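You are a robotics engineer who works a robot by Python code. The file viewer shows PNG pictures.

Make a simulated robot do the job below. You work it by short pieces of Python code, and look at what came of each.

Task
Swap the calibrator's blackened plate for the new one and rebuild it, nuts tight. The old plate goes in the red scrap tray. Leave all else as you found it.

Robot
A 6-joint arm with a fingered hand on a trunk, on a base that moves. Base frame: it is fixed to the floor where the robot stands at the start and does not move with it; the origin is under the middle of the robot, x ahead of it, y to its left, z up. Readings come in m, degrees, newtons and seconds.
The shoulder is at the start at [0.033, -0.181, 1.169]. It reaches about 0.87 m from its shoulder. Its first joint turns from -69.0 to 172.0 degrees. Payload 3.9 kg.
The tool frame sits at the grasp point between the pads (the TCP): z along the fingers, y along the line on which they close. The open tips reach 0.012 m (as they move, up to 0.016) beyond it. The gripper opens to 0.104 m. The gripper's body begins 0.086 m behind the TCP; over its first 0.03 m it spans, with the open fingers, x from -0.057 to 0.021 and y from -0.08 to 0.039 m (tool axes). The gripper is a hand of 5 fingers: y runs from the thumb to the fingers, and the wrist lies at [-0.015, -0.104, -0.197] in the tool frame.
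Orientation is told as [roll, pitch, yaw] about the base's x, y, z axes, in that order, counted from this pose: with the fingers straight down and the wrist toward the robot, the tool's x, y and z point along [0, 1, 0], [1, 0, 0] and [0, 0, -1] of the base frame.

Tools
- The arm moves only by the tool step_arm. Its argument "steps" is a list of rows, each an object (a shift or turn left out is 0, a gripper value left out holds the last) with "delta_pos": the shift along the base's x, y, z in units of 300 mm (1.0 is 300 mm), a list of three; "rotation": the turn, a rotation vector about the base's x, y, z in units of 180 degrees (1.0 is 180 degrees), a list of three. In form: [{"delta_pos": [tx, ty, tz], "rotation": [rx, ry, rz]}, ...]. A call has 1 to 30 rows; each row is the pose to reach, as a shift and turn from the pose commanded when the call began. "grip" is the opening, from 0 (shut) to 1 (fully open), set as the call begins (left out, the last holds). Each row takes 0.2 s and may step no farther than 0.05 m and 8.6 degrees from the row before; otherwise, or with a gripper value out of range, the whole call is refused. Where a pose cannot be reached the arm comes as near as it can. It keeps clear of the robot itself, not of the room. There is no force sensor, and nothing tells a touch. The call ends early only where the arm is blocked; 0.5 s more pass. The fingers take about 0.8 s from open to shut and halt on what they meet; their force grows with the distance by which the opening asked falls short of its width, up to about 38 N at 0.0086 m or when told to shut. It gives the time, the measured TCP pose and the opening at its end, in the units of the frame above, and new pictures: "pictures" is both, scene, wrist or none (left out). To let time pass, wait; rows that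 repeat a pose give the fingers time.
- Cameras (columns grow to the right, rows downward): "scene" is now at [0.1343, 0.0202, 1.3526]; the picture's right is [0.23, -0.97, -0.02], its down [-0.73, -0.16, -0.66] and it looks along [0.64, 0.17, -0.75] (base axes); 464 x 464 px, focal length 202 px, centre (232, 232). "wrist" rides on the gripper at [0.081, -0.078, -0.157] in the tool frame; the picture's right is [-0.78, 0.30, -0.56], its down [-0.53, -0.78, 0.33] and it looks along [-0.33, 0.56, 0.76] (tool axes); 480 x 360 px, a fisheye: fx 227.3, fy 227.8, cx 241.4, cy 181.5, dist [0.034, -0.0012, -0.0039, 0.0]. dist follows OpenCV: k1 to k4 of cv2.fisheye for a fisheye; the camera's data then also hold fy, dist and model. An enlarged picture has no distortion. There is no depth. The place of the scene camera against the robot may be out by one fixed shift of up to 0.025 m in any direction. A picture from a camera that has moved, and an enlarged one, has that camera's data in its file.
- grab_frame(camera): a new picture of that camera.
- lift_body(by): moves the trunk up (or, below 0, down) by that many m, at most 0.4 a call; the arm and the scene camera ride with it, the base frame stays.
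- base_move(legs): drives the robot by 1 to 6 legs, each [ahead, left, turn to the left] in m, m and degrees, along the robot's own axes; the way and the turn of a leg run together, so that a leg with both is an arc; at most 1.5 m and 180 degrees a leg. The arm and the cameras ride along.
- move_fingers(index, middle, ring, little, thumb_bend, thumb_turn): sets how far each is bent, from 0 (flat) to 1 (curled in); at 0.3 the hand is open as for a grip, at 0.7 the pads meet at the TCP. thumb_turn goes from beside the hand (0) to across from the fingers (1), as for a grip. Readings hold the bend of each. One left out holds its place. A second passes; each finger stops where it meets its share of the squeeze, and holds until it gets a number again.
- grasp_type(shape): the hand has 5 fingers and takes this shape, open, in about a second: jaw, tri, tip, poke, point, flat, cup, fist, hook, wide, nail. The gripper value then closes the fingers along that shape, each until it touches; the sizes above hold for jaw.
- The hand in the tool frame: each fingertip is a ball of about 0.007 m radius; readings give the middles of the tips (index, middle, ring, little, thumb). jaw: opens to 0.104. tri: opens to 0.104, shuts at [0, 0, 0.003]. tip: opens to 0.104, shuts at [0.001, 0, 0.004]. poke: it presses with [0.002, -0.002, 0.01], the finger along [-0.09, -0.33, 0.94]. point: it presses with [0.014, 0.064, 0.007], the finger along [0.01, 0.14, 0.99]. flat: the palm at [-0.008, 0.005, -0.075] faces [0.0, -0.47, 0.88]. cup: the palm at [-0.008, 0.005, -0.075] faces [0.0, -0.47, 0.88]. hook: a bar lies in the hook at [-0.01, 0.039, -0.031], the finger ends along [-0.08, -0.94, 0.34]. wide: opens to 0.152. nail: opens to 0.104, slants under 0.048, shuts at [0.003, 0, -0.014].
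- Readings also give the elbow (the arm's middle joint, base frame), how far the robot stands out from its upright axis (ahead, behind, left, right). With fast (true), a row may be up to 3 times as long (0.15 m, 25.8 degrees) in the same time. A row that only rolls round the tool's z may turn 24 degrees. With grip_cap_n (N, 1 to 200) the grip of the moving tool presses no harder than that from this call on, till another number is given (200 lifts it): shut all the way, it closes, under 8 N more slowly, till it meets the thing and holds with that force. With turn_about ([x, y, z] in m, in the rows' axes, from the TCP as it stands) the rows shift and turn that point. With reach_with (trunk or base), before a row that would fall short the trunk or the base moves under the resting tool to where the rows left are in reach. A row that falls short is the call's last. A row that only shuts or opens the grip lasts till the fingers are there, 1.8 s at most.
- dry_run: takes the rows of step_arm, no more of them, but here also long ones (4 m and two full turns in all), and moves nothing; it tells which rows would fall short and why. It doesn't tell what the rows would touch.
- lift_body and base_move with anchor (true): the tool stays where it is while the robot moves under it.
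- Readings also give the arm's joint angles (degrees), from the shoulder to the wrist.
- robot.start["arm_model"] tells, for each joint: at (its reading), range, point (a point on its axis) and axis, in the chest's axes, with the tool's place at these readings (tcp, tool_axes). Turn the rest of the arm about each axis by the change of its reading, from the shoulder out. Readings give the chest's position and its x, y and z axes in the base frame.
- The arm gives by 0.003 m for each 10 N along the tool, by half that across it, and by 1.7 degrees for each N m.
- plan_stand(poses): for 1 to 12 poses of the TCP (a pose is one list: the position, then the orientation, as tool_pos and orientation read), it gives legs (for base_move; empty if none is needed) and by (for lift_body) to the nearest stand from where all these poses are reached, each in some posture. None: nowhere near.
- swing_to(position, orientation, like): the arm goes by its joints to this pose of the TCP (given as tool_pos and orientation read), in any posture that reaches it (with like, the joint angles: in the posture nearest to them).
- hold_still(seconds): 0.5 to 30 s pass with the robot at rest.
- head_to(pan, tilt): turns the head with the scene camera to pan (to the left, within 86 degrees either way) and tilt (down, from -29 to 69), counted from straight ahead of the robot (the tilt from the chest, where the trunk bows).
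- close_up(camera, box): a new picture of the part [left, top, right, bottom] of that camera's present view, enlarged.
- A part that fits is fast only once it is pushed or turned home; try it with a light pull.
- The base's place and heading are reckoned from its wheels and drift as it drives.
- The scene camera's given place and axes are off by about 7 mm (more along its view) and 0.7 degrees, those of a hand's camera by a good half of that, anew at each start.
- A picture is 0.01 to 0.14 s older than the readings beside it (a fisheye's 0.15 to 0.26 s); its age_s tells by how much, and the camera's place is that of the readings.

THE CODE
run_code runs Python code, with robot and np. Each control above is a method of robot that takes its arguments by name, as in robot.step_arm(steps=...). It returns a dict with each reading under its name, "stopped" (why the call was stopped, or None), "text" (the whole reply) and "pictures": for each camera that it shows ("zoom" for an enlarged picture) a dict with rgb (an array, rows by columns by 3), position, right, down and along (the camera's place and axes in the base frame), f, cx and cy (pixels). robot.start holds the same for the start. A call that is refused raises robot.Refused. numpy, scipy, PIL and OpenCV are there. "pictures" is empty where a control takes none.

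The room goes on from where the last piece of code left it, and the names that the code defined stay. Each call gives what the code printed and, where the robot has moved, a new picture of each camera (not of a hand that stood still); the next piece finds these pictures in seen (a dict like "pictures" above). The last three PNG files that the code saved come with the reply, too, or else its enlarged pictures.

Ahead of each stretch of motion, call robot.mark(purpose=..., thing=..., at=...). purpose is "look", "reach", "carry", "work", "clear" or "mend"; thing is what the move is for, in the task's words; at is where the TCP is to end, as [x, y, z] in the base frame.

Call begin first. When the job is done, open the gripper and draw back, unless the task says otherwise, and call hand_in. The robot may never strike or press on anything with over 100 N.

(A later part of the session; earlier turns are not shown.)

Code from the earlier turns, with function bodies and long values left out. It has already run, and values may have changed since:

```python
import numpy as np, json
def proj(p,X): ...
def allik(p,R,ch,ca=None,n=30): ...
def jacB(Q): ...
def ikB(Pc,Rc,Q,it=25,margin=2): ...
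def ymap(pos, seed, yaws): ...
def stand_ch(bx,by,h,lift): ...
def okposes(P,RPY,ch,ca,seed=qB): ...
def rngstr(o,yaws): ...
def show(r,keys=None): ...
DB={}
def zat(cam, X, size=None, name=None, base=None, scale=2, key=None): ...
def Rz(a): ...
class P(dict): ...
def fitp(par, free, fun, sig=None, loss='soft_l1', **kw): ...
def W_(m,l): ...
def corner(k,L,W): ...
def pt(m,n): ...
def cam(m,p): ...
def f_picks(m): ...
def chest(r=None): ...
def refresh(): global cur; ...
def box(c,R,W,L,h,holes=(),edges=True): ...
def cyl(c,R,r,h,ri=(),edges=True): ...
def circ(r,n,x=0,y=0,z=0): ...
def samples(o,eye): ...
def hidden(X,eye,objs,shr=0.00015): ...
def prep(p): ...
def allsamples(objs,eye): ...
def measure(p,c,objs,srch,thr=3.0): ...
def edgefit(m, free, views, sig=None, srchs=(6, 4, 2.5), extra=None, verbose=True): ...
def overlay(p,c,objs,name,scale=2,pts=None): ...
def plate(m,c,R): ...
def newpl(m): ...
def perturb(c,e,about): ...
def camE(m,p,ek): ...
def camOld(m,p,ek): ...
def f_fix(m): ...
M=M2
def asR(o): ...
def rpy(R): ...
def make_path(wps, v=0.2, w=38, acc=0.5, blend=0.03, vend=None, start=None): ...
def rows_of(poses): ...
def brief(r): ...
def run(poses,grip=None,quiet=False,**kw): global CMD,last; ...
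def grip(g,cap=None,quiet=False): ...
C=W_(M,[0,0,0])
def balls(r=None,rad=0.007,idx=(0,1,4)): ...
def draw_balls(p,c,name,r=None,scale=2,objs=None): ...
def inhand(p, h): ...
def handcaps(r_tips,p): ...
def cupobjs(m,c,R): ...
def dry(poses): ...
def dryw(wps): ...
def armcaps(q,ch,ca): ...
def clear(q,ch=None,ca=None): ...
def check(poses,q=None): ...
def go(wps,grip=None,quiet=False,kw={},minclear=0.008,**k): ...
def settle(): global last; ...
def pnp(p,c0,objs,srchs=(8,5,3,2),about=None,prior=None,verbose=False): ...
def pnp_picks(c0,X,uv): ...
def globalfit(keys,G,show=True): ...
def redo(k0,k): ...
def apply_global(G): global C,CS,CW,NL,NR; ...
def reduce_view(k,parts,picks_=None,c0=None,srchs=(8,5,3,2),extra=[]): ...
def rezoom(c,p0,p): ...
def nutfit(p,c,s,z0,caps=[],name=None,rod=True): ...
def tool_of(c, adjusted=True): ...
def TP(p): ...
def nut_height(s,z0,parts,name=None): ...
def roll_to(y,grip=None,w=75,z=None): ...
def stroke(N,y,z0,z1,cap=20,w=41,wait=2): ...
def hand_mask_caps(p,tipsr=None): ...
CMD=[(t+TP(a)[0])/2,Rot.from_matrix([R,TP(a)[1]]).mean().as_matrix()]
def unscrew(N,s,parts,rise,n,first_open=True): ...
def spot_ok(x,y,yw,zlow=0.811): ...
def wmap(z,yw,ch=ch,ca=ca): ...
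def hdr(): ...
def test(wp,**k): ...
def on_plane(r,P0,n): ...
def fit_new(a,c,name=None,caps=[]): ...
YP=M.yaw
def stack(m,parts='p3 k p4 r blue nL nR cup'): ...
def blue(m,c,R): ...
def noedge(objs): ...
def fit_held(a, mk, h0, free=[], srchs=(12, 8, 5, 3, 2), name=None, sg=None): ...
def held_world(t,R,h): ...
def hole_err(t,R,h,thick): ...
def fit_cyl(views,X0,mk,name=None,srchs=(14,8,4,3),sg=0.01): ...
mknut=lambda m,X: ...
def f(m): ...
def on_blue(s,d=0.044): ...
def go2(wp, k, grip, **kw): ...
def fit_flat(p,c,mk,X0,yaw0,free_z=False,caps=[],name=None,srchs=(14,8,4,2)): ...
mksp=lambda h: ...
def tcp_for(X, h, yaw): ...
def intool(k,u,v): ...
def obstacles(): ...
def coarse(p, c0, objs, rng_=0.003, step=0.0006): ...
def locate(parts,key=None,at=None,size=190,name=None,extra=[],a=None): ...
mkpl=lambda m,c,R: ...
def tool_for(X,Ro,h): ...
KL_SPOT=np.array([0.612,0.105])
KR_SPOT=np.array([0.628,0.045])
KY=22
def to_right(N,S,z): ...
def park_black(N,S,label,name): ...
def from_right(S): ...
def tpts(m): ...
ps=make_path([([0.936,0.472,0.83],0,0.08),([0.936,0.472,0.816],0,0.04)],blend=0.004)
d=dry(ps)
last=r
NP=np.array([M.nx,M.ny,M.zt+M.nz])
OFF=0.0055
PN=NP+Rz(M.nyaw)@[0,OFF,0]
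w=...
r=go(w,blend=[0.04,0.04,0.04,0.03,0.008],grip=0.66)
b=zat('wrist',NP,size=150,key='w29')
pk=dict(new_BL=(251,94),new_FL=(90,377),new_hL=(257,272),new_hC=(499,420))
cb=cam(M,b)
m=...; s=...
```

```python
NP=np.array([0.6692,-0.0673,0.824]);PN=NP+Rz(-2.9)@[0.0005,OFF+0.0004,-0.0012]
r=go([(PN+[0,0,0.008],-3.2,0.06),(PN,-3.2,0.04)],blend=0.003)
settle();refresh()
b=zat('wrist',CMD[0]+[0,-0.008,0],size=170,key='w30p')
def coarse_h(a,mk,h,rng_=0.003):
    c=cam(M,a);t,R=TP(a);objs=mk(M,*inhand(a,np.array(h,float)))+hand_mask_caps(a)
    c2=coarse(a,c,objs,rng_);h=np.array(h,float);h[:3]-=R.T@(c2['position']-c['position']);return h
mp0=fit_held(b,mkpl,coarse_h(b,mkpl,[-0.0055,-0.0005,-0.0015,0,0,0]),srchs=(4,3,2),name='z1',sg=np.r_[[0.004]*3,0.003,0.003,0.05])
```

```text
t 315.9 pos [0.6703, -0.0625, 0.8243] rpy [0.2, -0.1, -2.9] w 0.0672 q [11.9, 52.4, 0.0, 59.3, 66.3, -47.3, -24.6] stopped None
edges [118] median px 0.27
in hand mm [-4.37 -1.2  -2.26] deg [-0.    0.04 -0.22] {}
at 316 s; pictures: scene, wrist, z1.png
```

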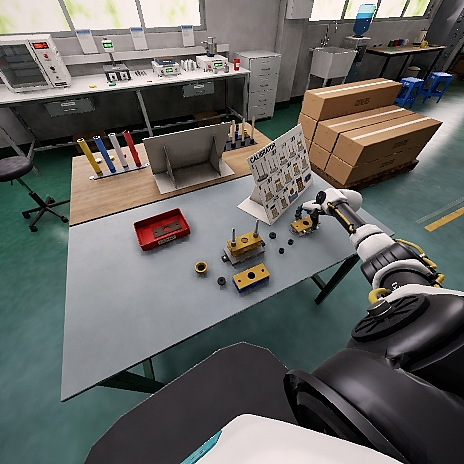

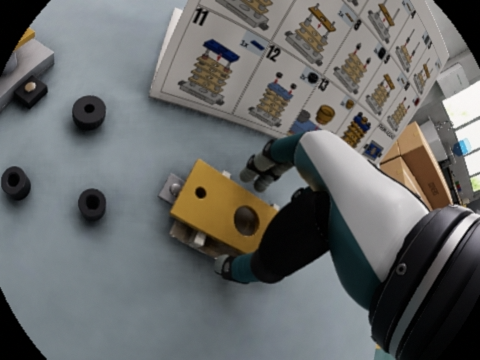

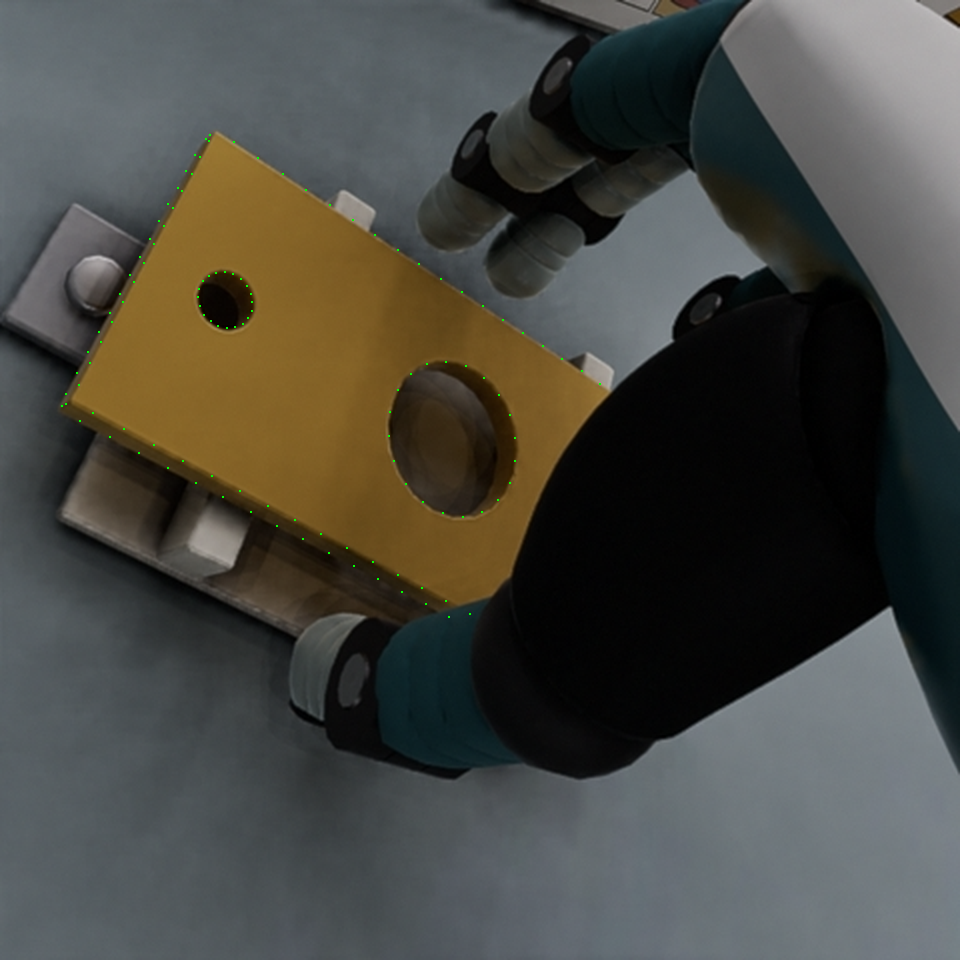

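```python
r=grip(0,cap=30)
refresh();b=zat('wrist',CMD[0]+[0,-0.008,0],size=170,key='w31p')
mp0=fit_held(b,mkpl,coarse_h(b,mkpl,mp0.h),srchs=(4,3,2),name='z3',sg=np.r_[[0.004]*3,0.01,0.01,0.05])
tp_=np.array(last['fingertips']);assert 0.058<tp_[:2,1].mean()-tp_[4,1]<0.066
h=mp0.h.copy();h[3:5]=np.radians([0,1.5]);h[2]+=0.0012
XT=W_(M,[0,0,M.zr+M.t+0.008])
p,Rt=tool_for(XT,Rz(M.yaw),h);p+=[0.0003,0.0015,0];print(p,rpy(Rt))
robot.mark(purpose='carry',thing='new plate',at=[p[0],p[1],0.9])
w=[([CMD[0][0],CMD[0][1],0.865],None,0.08),([0.688,-0.035,0.92],YP),([0.708,0.07,0.988],YP),([p[0],p[1]-0.005,0.99],Rt),(p,Rt,0.05)]
print(test(w,blend=[0.015,0.03,0.04,0.008],v=0.18,acc=0.35))
r=go(w,blend=[0.015,0.03,0.04,0.008],v=0.18,acc=0.35);print(r['fingertips'])
settle();refresh()
b=zat('wrist',CMD[0]+[0,-0.008,0],size=170,key='w32p')
mp=fit_held(b,mkpl,coarse_h(b,mkpl,h),srchs=(6,4,3,2),name='z1')
a,c,t,R=locate('','w32',C+[0,0.02,0.06],size=150,extra=noedge(mkpl(M,*inhand(b,mp.h))))
E=hole_err(t,R,mp.h,M.t)
s_=zat('scene',C+[0,0,0.12],name='z2',key='s32')
```

```text
t 317.8 pos [0.67, -0.0623, 0.8241] rpy [0.3, 0.0, -2.9] w 0.0469 q [11.6, 52.4, 0.0, 59.5, 66.3, -47.2, -24.4] stopped None
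   tips [[0.0078, 0.0292, 0.0035], [-0.0088, 0.0285, 0.0039], [-0.025, -0.0068, -0.0574], [-0.0359, -0.0074, -0.0632], [0.0007, -0.0326, 0.0037]] bend [0.53, 0.53, 0.96, 0.97, 0.51, 1.0]
edges [106] median px 0.26
in hand mm [-4.55 -2.15 -2.51] deg [-0.08  0.03 -0.58] {}
[0.683  0.2389 0.9743] [-1.5    -0.0076 -3.4141]
('every row is in reach', {'margin': 22.4, 'maxstep': 8.4, 'n': 16, 'q': [9.0, 28.0, 0.0, 121.0, 19.0, -90.0, 18.0], 'stack': (0.124, 'palm'), 'table': (0.074, 'palm'), 'card': (0.087, 'palm'), 'rodL': (0.07, 'palm'), 'rodR': (0.063, 'palm')})
t 321.5 pos [0.6822, 0.2396, 0.9765] rpy [-1.2, 0.2, -3.1] w 0.0389 q [8.8, 28.2, 0.0, 121.5, 19.8, -91.2, 18.4] stopped None
[[0.0076, 0.0279, 0.0037], [-0.0089, 0.029, 0.0042], [-0.0251, -0.0048, -0.0652], [-0.0367, -0.0057, -0.0704], [0.0, -0.0321, 0.0036]]
edges [106] median px 0.19
in hand mm [-5.35 -1.32 -1.01] deg [-0.06  2.11 -0.28] {}
pnp n 260 med 0.39 shift mm [-0.45 -0.2   0.28] deg [ 0.35 -0.31  0.05]
tool by stack [0.6817 0.2387 0.9764] [-1.04  0.07 -3.08] | by camera reading [0.6818 0.2394 0.9759] [-1.41  0.35 -3.13] | cmd [0.683  0.2389 0.9743] [-1.5  -0.01 -3.41]
holes against rod tips, mm: L [-0.15  0.52 10.64] R [-0.1   0.54  8.91] plate rpy [ 1.07  0.   -2.8 ]
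at 322 s; pictures: scene, wrist, z3.png, z1.png, z2.png
```

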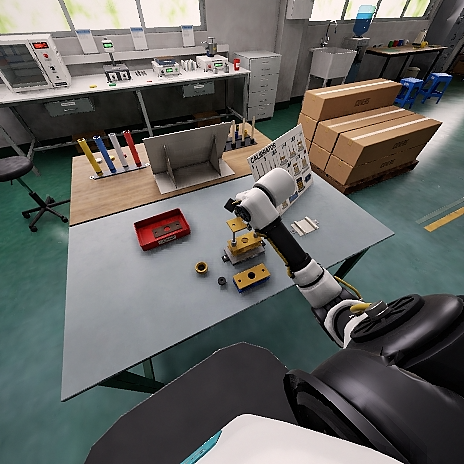

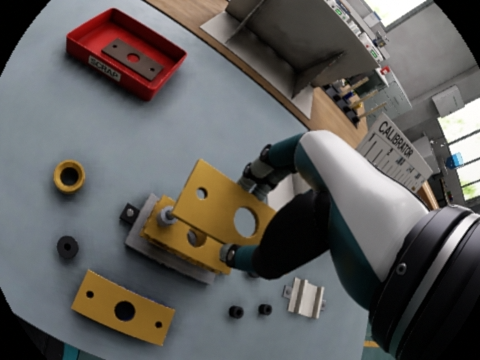

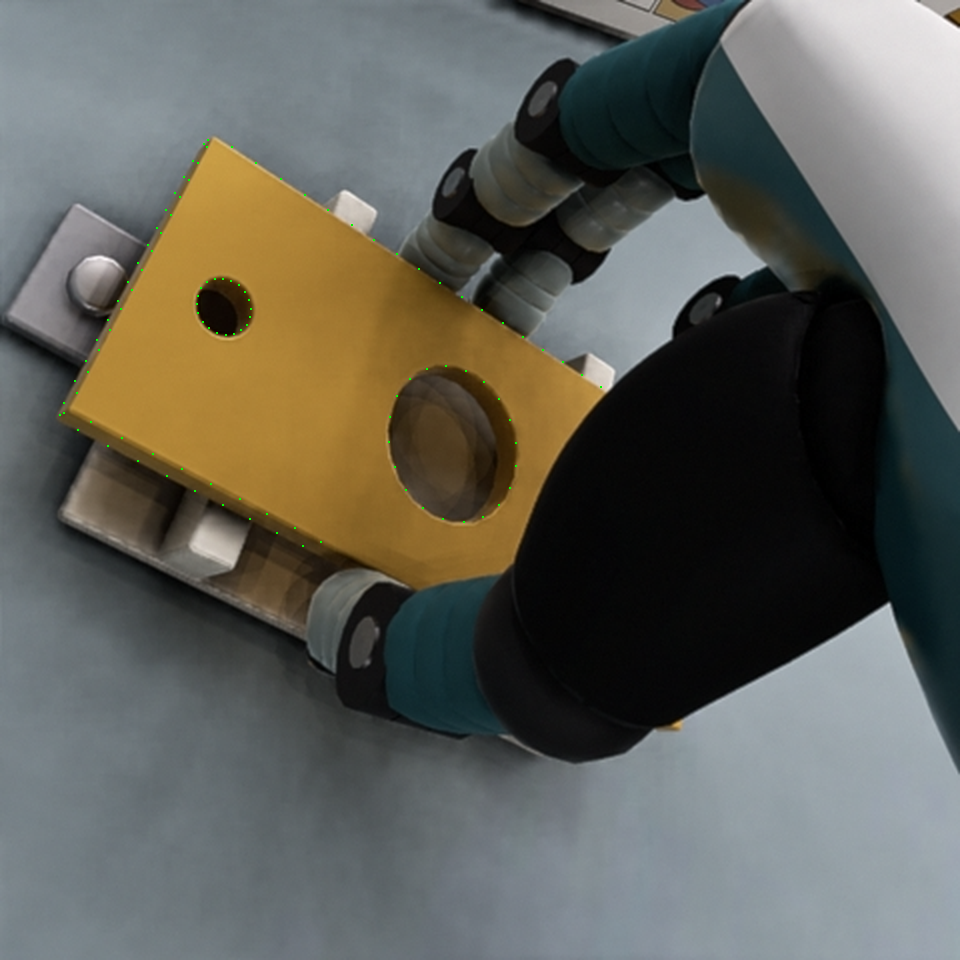

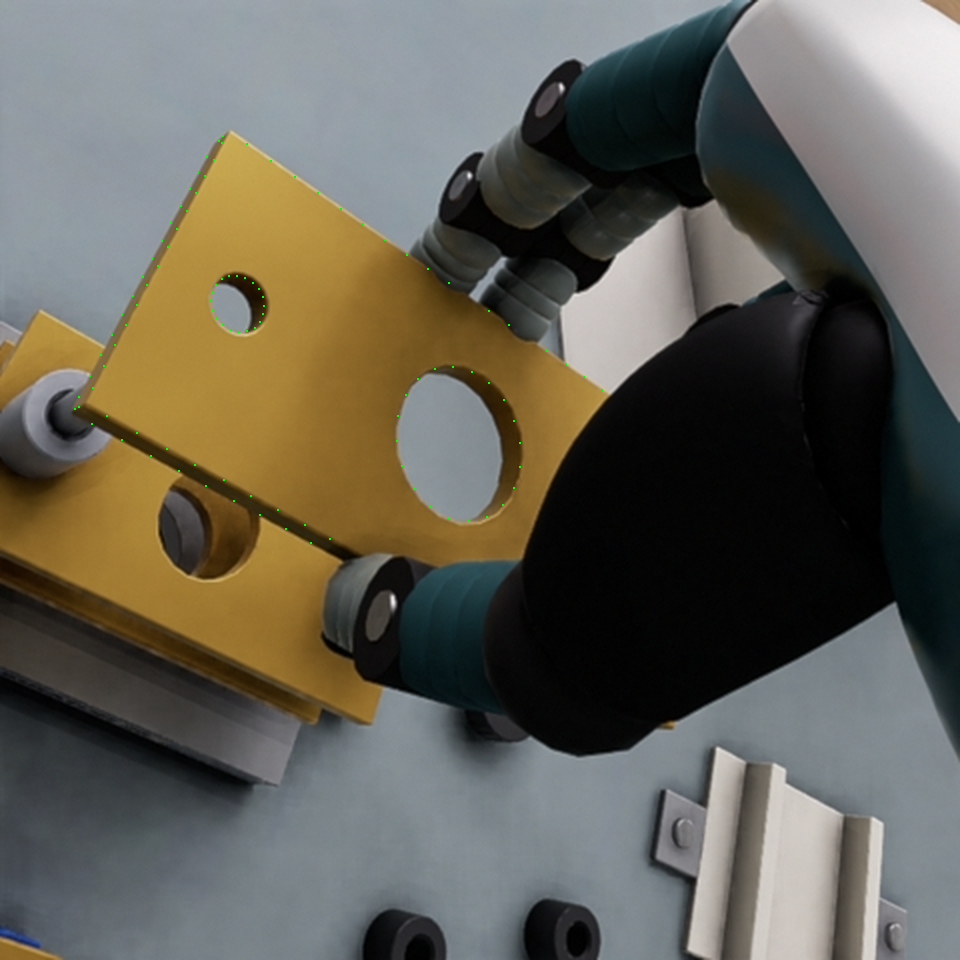

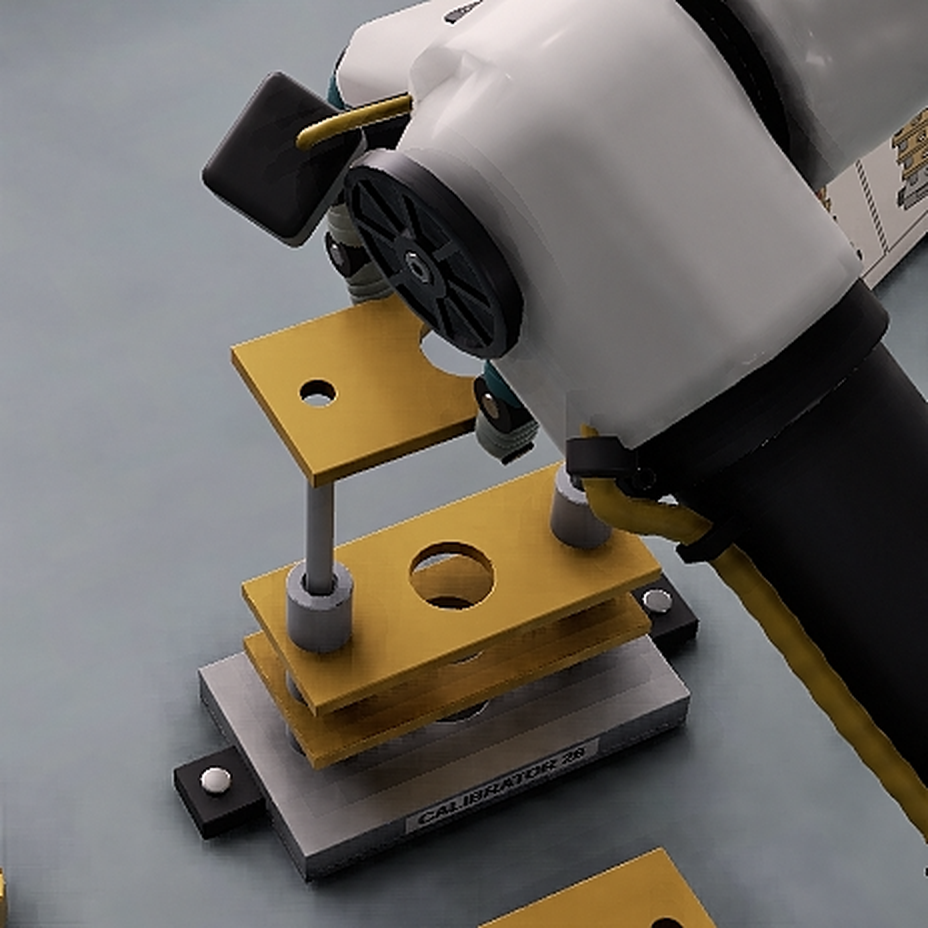

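```python
_stack=stack
def stack(m,parts='p3 k p4 r blue nL nR cup',rods=True):
    o=_stack(m,parts);o[0]['h']=m.hb+0.0034
    for x in o:
        if x['k']=='cyl' and abs(x['r']-0.0042)<1e-9: x['r']=0.004
    return o
def arm_mask(s_):
    # the arm's parts as blockers for the scene camera
    ch,ca=chest();caps=armcaps(np.array(last['joint angles']),ch,ca)
    return [dict(k='cap',a=v[0],b=v[1],r=v[2]+(0.004 if k!='palm' else -0.012)) for k,v in caps.items() if k!='upper']+handcaps(last['fingertips'],s_)
def scene_check(s_,parts,mk,t,R,h,name=None):
    cw0,Ro=held_world(t,R,h);blk=arm_mask(s_)
    objs=stack(M,parts)+noedge(mk(M,cw0,Ro))+blk
    cs_,_=pnp(s_,coarse(s_,cam(M,s_),objs),objs,srchs=(3,2,2),prior=np.r_[[0.001]*3,[0.001]*3],verbose=True)
    m=P(M);m['dx']=np.zeros(3);f=lambda m:(cs_,mk(m,cw0+m.dx,Ro)+blk)
    m=edgefit(m,['dx'],[(s_,f)],{'dx':(0,np.array([0.002,0.002,0.00005]))},srchs=(4,3,2))
    print('scene says the held thing is shifted by mm',(m.dx*1000).round(2))
    if name: overlay(s_,cs_,stack(M,parts)+f(m)[1],name)
    return m.dx
a,c,t,R=locate('',a=DB['w32'],extra=noedge(mkpl(M,*inhand(b,mp.h))),name='z1')
E=hole_err(t,R,mp.h,M.t)
dx=scene_check(DB['s32'],'',mkpl,t,R,mp.h,'z2')
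```

```text
pnp n 259 med 0.34 shift mm [ 0.06 -0.44  0.04] deg [0.3  0.02 0.05]
tool by stack [0.6825 0.2388 0.9761] [-1.1   0.39 -3.08] | by camera reading [0.6818 0.2394 0.9759] [-1.41  0.35 -3.13] | cmd [0.683  0.2389 0.9743] [-1.5  -0.01 -3.41]
holes against rod tips, mm: L [ 0.57  0.59 10.25] R [0.61 0.61 8.62] plate rpy [ 1.01  0.33 -2.8 ]
pnp n 270 med 0.15 shift mm [-0.11  0.43  0.49] deg [0.01 0.02 0.02]
edges [56] median px 0.16
scene says the held thing is shifted by mm [-0.57  0.75 -0.  ]
at 322 s; pictures: z1.png, z2.png
```

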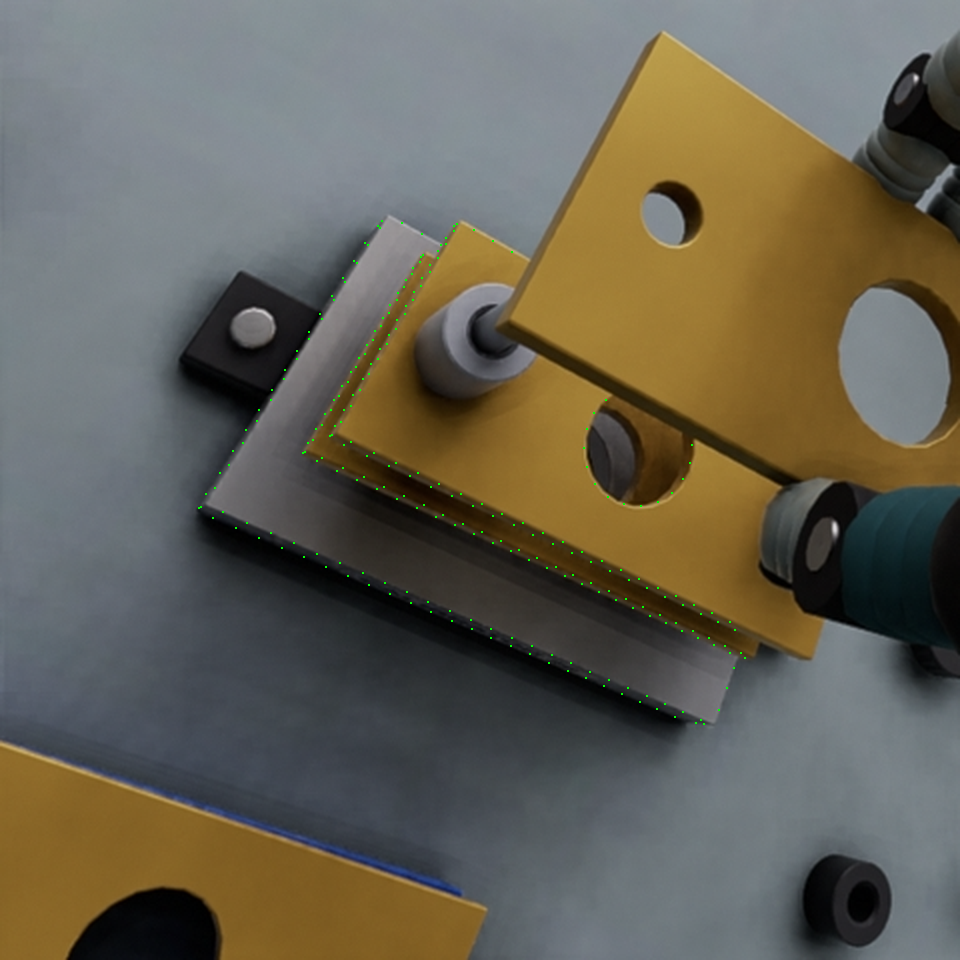

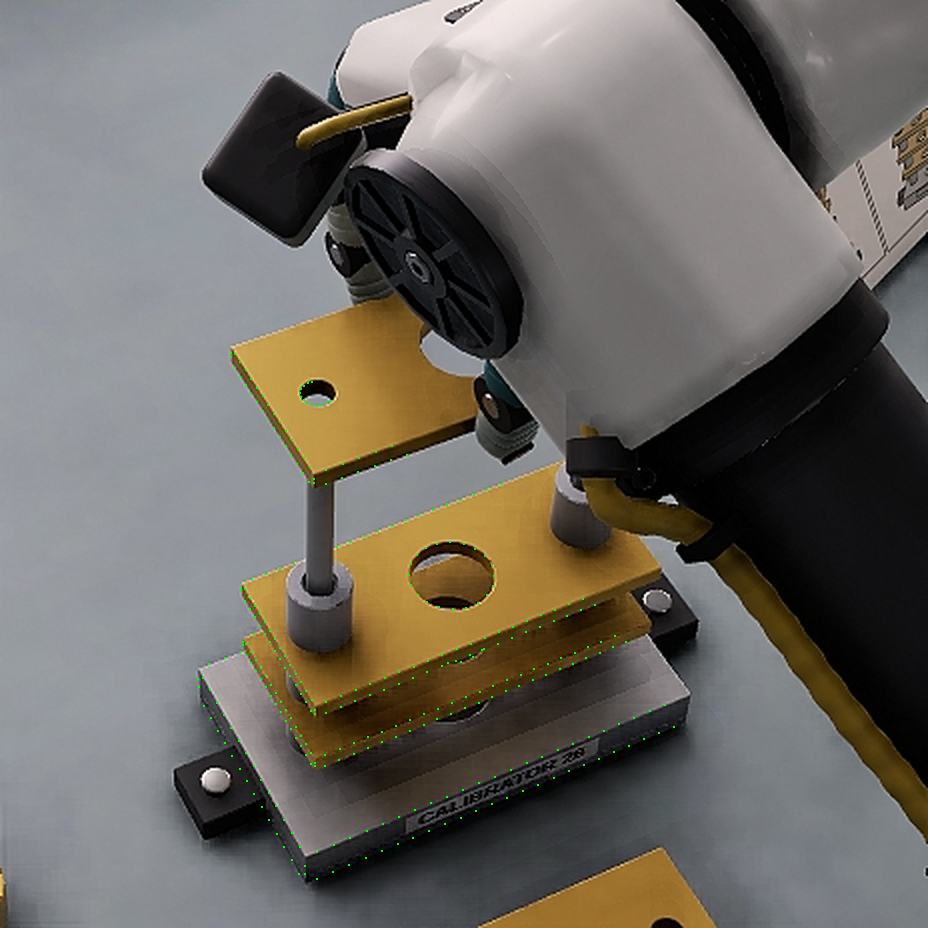

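```python
p1=CMD[0]+[-0.0004,-0.0007,-0.005];p2=p1+[0,0,-0.009]
r=go([(p1,None,0.02),(p2,None,0.015)],blend=0.002);print(r['fingertips'])
settle();refresh()
b=zat('wrist',CMD[0]+[0,-0.008,0],size=170,key='w33p')
mp2=fit_held(b,mkpl,coarse_h(b,mkpl,mp.h),srchs=(6,4,3,2),name='z1')
a,c,t,R=locate('','w33',C+[0,0.02,0.06],size=150,extra=noedge(mkpl(M,*inhand(b,mp2.h))))
E=hole_err(t,R,mp2.h,M.t)
s_=zat('scene',C+[0,0,0.12],name='z2',key='s33')
```

```text
t 323.7 pos [0.6819, 0.2382, 0.9614] rpy [-1.6, -0.1, -3.0] w 0.0389 q [7.1, 27.7, 0.0, 120.4, 18.7, -88.4, 17.8] stopped None
[[0.0076, 0.0279, 0.0037], [-0.0089, 0.029, 0.0042], [-0.0251, -0.0036, -0.0653], [-0.0367, -0.0057, -0.0704], [0.0, -0.0321, 0.0036]]
edges [106] median px 0.17
in hand mm [-5.32 -1.33 -1.05] deg [-0.1   2.33 -0.34] {}
pnp n 253 med 0.31 shift mm [ 0.46 -0.12 -0.21] deg [0.05 0.24 0.02]
tool by stack [0.6823 0.2377 0.9611] [-1.45  0.1  -3.15] | by camera reading [0.6826 0.2376 0.9616] [-1.49 -0.14 -3.17] | cmd [0.6826 0.2382 0.9603] [-1.5  -0.01 -3.41]
holes against rod tips, mm: L [ 0.48 -0.5  -4.74] R [ 0.53 -0.49 -6.16] plate rpy [ 0.88  0.   -2.8 ]
at 324 s; pictures: scene, wrist, z1.png, z2.png
```

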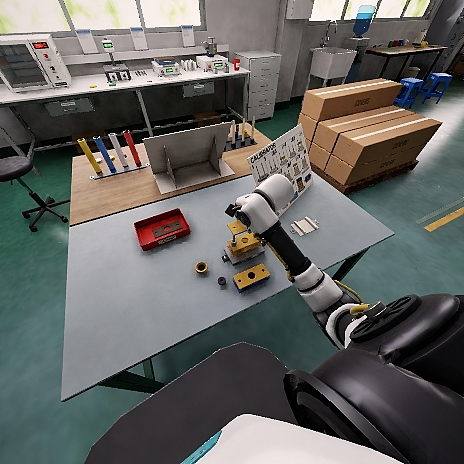

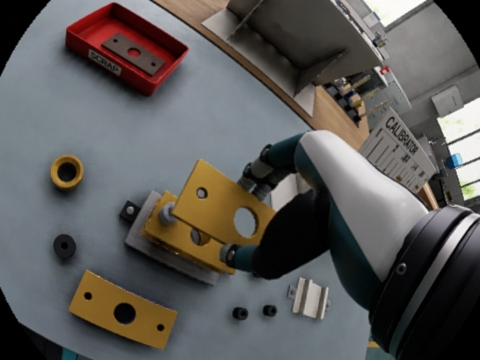

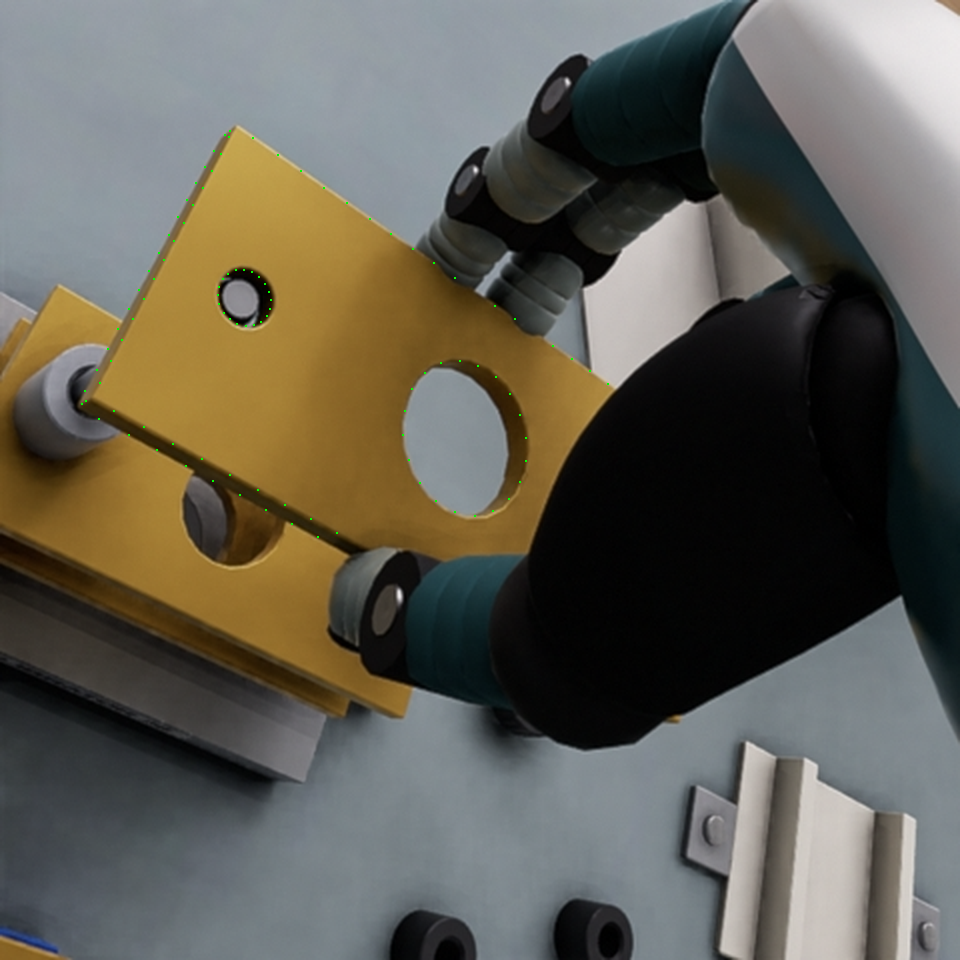

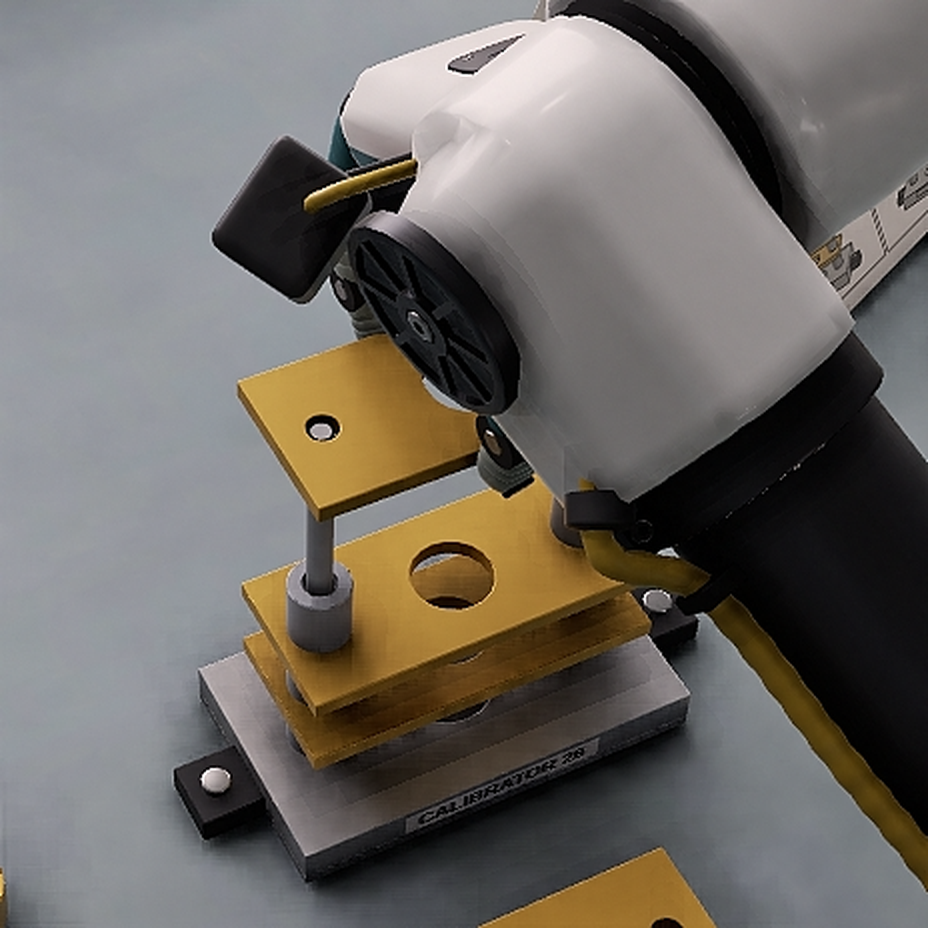

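```python
p1=CMD[0]+[-0.0003,0.0004,-0.02];p2=np.r_[p1[:2],0.8990]
r=go([(p1,None,0.035),(p2+[0,0,0.006],None,0.04),(p2,None,0.02)],blend=0.003);print(r['fingertips'])
refresh();b=zat('wrist',CMD[0]+[0,-0.008,0],size=170,key='w34p',name='z3')
rodcaps=[dict(k='cap',a=W_(M,[0,M.d/2,M.z3+0.004]),b=W_(M,[0,M.d/2,M.zr]),r=0.0045)]
mp3=fit_held(b,lambda m,c,R:[plate(m,c,R)]+rodcaps,mp2.h,srchs=(6,4,3,2))
robot.mark(purpose='clear',thing='new plate',at=[p2[0],p2[1],0.985])
r=grip(0.66);refresh();STACK_H=M.z3
a,c,t,R=locate('p3','w35',C+[0,0.02,0.07],size=170,name='z1')
s_=zat('scene',C+[0,0,0.10],name='z2')
```

```text
t 326.5 pos [0.6822, 0.238, 0.8997] rpy [-1.6, -0.2, -3.1] w 0.0388 q [2.9, 23.5, 0.0, 113.8, 14.5, -78.5, 14.6] stopped None
[[0.0076, 0.0279, 0.0037], [-0.0089, 0.029, 0.0042], [-0.0251, -0.0036, -0.0653], [-0.0367, -0.0057, -0.0704], [0.0, -0.0321, 0.0036]]
edges [95] median px 0.25
in hand mm [-5.35 -1.3  -1.07] deg [-0.07  2.28 -0.43] {}
t 328.3 pos [0.6821, 0.2384, 0.9002] rpy [-1.6, -0.2, -3.1] w 0.07 q [2.9, 23.5, 0.0, 113.8, 14.5, -78.5, 14.6] stopped None
   tips [[0.0084, 0.0406, 0.004], [-0.0089, 0.0407, 0.0039], [-0.0252, -0.0071, -0.0558], [-0.037, -0.0076, -0.0618], [-0.0004, -0.0432, 0.0027]] bend [0.43, 0.43, 0.95, 0.96, 0.43, 0.99]
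pnp n 278 med 0.28 shift mm [-0.03 -0.07 -0.32] deg [-0.16  0.21 -0.19]
tool by stack [0.6819 0.2379 0.9003] [-1.68  0.15 -3.22] | by camera reading [0.6814 0.2391 0.9001] [-1.51 -0.05 -3.04] | cmd [0.6823 0.2386 0.899 ] [-1.5  -0.01 -3.41]
at 328 s; pictures: scene, wrist, z3.png, z1.png, z2.png
```

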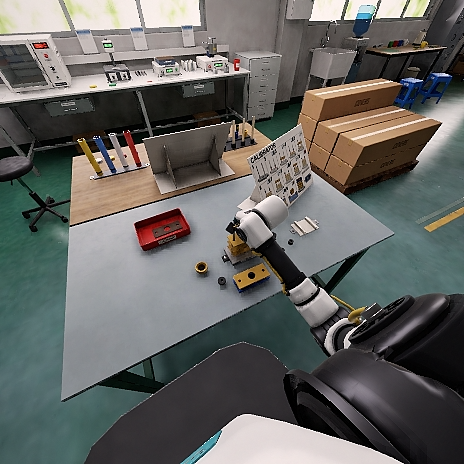

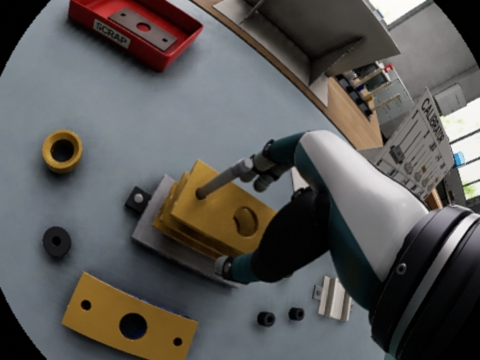

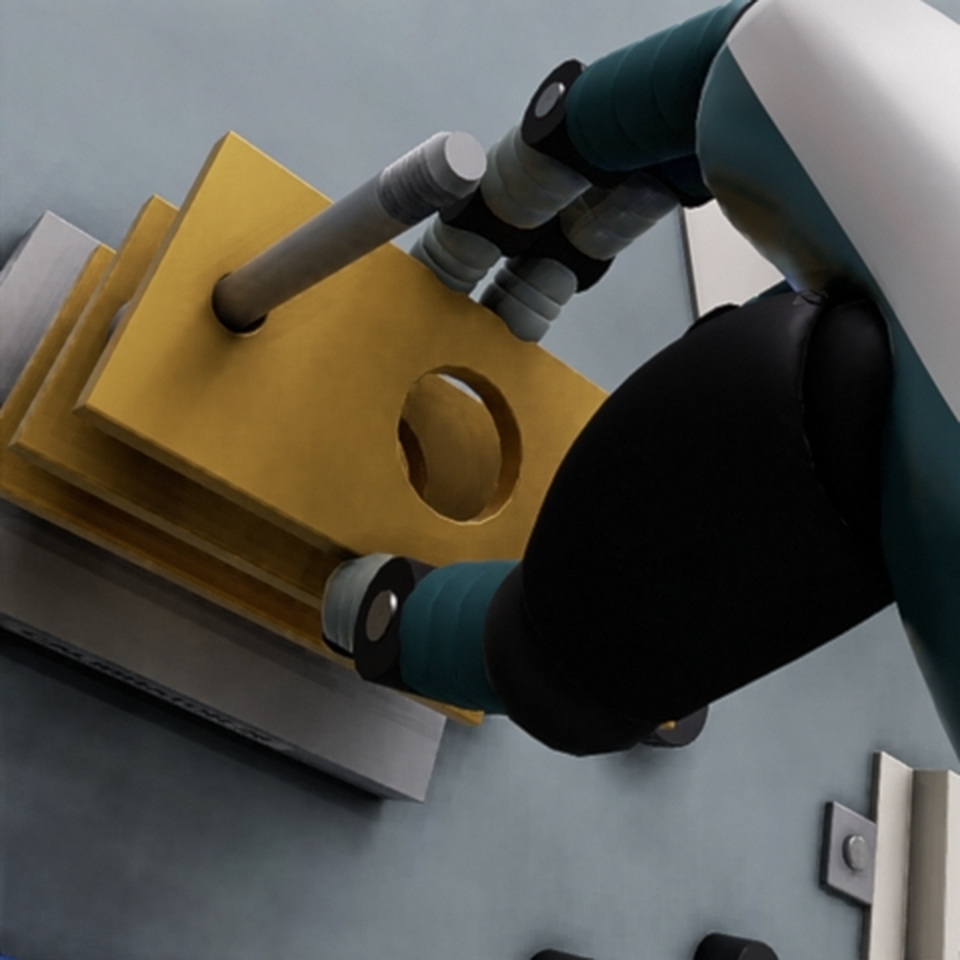

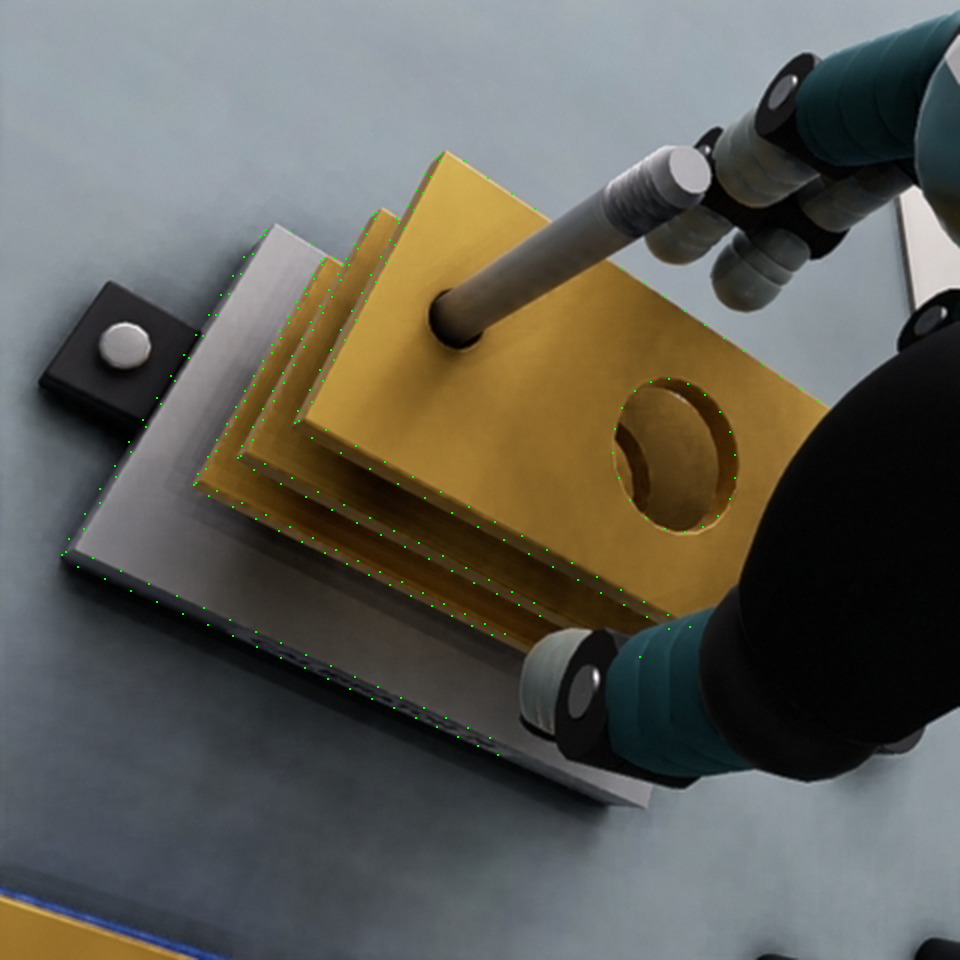

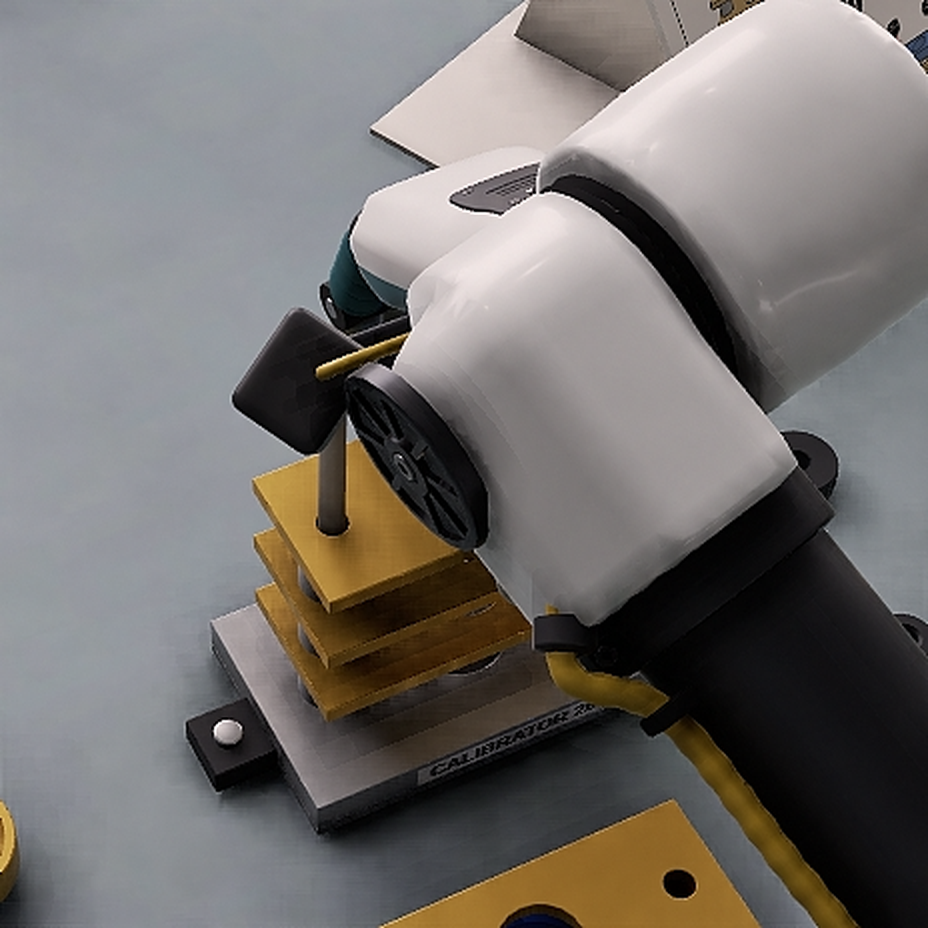

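```python
refresh()
from PIL import Image
s=robot.close_up(camera='scene',box=[120,60,400,340])
Image.fromarray(s['pictures']['zoom']['rgb']).save('a.png')
w=robot.grab_frame(camera='wrist')
Image.fromarray(w['pictures']['wrist']['rgb']).save('b.png')
print(w['text'][:1500])
```

```text
taken
at 328 s; pictures: a.png, b.png
```

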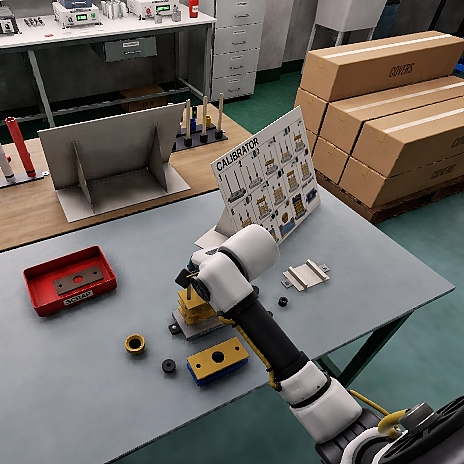

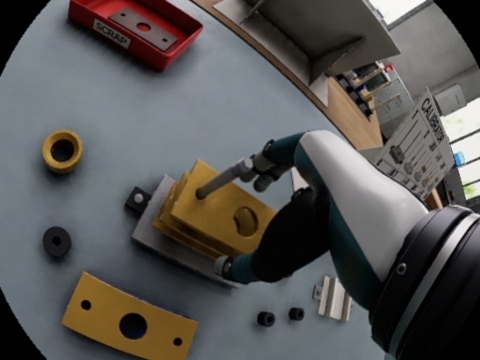

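```python
print({k:(np.round(v,4) if not isinstance(v,(str,dict)) else v) for k,v in M.items()})
for S,n in((KL_SPOT,'z1'),(KR_SPOT,'z2')):
    X0=np.r_[S,0.816]
    a=zat('wrist',X0-[0,0,0.008],size=60)
    m=P(M);m['xy']=X0[:2].copy();c=cam(M,a)
    f=lambda m:(c,[cyl(np.r_[m.xy,0.816],Rz(0),m.rs,0.016,(m.rsi,))])
    m=edgefit(m,['xy'],[(a,f)],{'xy':(m.xy,0.01)},srchs=(25,14,8,4,3));print(m.xy)
    overlay(a,*f(m),n)
S=KL_SPOT
wp=[([CMD[0][0],CMD[0][1],0.984],YP),([0.69,0.15,0.985],10),([0.665,(S[1]+0.10)/2,0.90],KY),([S[0],S[1],0.855],KY),([S[0],S[1],0.838],KY)]
print(test(wp,blend=[0.012,0.03,0.03,0.01]))
```

```text
{'cx': np.float64(0.6802), 'cy': np.float64(0.2331), 'yaw': np.float64(-2.8313), 'zt': np.float64(0.8036), 'Lb': np.float64(0.1404), 'Wb': np.float64(0.08), 'hb': np.float64(0.0126), 'L': np.float64(0.1201), 'W': np.float64(0.0516), 't': np.float64(0.0058), 'z1': np.float64(0.0407), 'z2': np.float64(0.0686), 'z3': np.float64(0.0967), 'z4': np.float64(0.1185), 'zb': np.float64(0.1447), 'tb': np.float64(0.0142), 'd': np.float64(0.0924), 'zn': np.float64(0.1607), 'zc': np.float64(0.1588), 'ds': np.float64(0.165), 'hs': np.float64(0.0107), 'nx': np.float64(0.6657), 'ny': np.float64(-0.0678), 'nyaw': np.float64(-2.8657), 'nz': np.float64(0.0191), 'cs': array([-0.0002,  0.0123,  0.0148, -0.0097, -0.0006,  0.0041]), 'cw': array([-0.0025,  0.0035,  0.001 , -0.0067,  0.0008,  0.008 ]), 'od': array([0.0076, 0.0042, 0.3586]), 'rn': np.float64(0.0138), 'hn': np.float64(0.0106), 'rni': np.float64(0.0044), 'rc': np.float64(0.0214), 'rci': np.float64(0.0182), 'rh': np.float64(0.0046), 'rH': np.float64(0.0132), 'rs': np.float64(0.0098), 'bx': np.float64(0.0), 'by': np.float64(0.0), 'e0s': array([ 0.    ,  0.0001, -0.    ,  0.0004, -0.0015,  0.0004]), 'e0w': array([-0.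    , -0.0001,  0.    ,  0.0013, -0.    , -0.0002]), 'e1s': array([0.0002, 0.    , 0.0022, 0.0003, 0.0002, 0.0007]), 'e1w': array([-0.0001,  0.0009,  0.0023, -0.0027,  0.0014,  0.0008]), 'e2w': array([-0.0001, -0.0002, -0.0002, -0.0004, -0.0014, -0.0011]), 'rsp': np.float64(0.0165), 'hsp': np.float64(0.012), 'h': array([ 0.0003, -0.0011, -0.001 ,  0.    ,  0.    ,  0.    ]), 'zr': np.float64(0.1583), 'rbH': np.float64(0.0176), 'rbh': np.float64(0.0048), 'hr': np.float64(0.012), 'hk': np.float64(0.016), 'rsi': np.float64(0.0055)}
edges [24] median px 0.62
[0.612  0.1043]
edges [31] median px 0.42
[0.6283 0.0445]
('every row is in reach', {'margin': 22.8, 'maxstep': 14.3, 'n': 11, 'q': [-21.0, 64.0, 0.0, 100.0, 70.0, -37.0, -15.0], 'stack': (0.045, 'palm'), 'table': (0.081, 'palm'), 'card': (0.084, 'palm'), 'rodL': (0.021, 'palm'), 'rodR': (0.006, 'palm')})
at 328 s; pictures: scene, wrist, z1.png, z2.png
```

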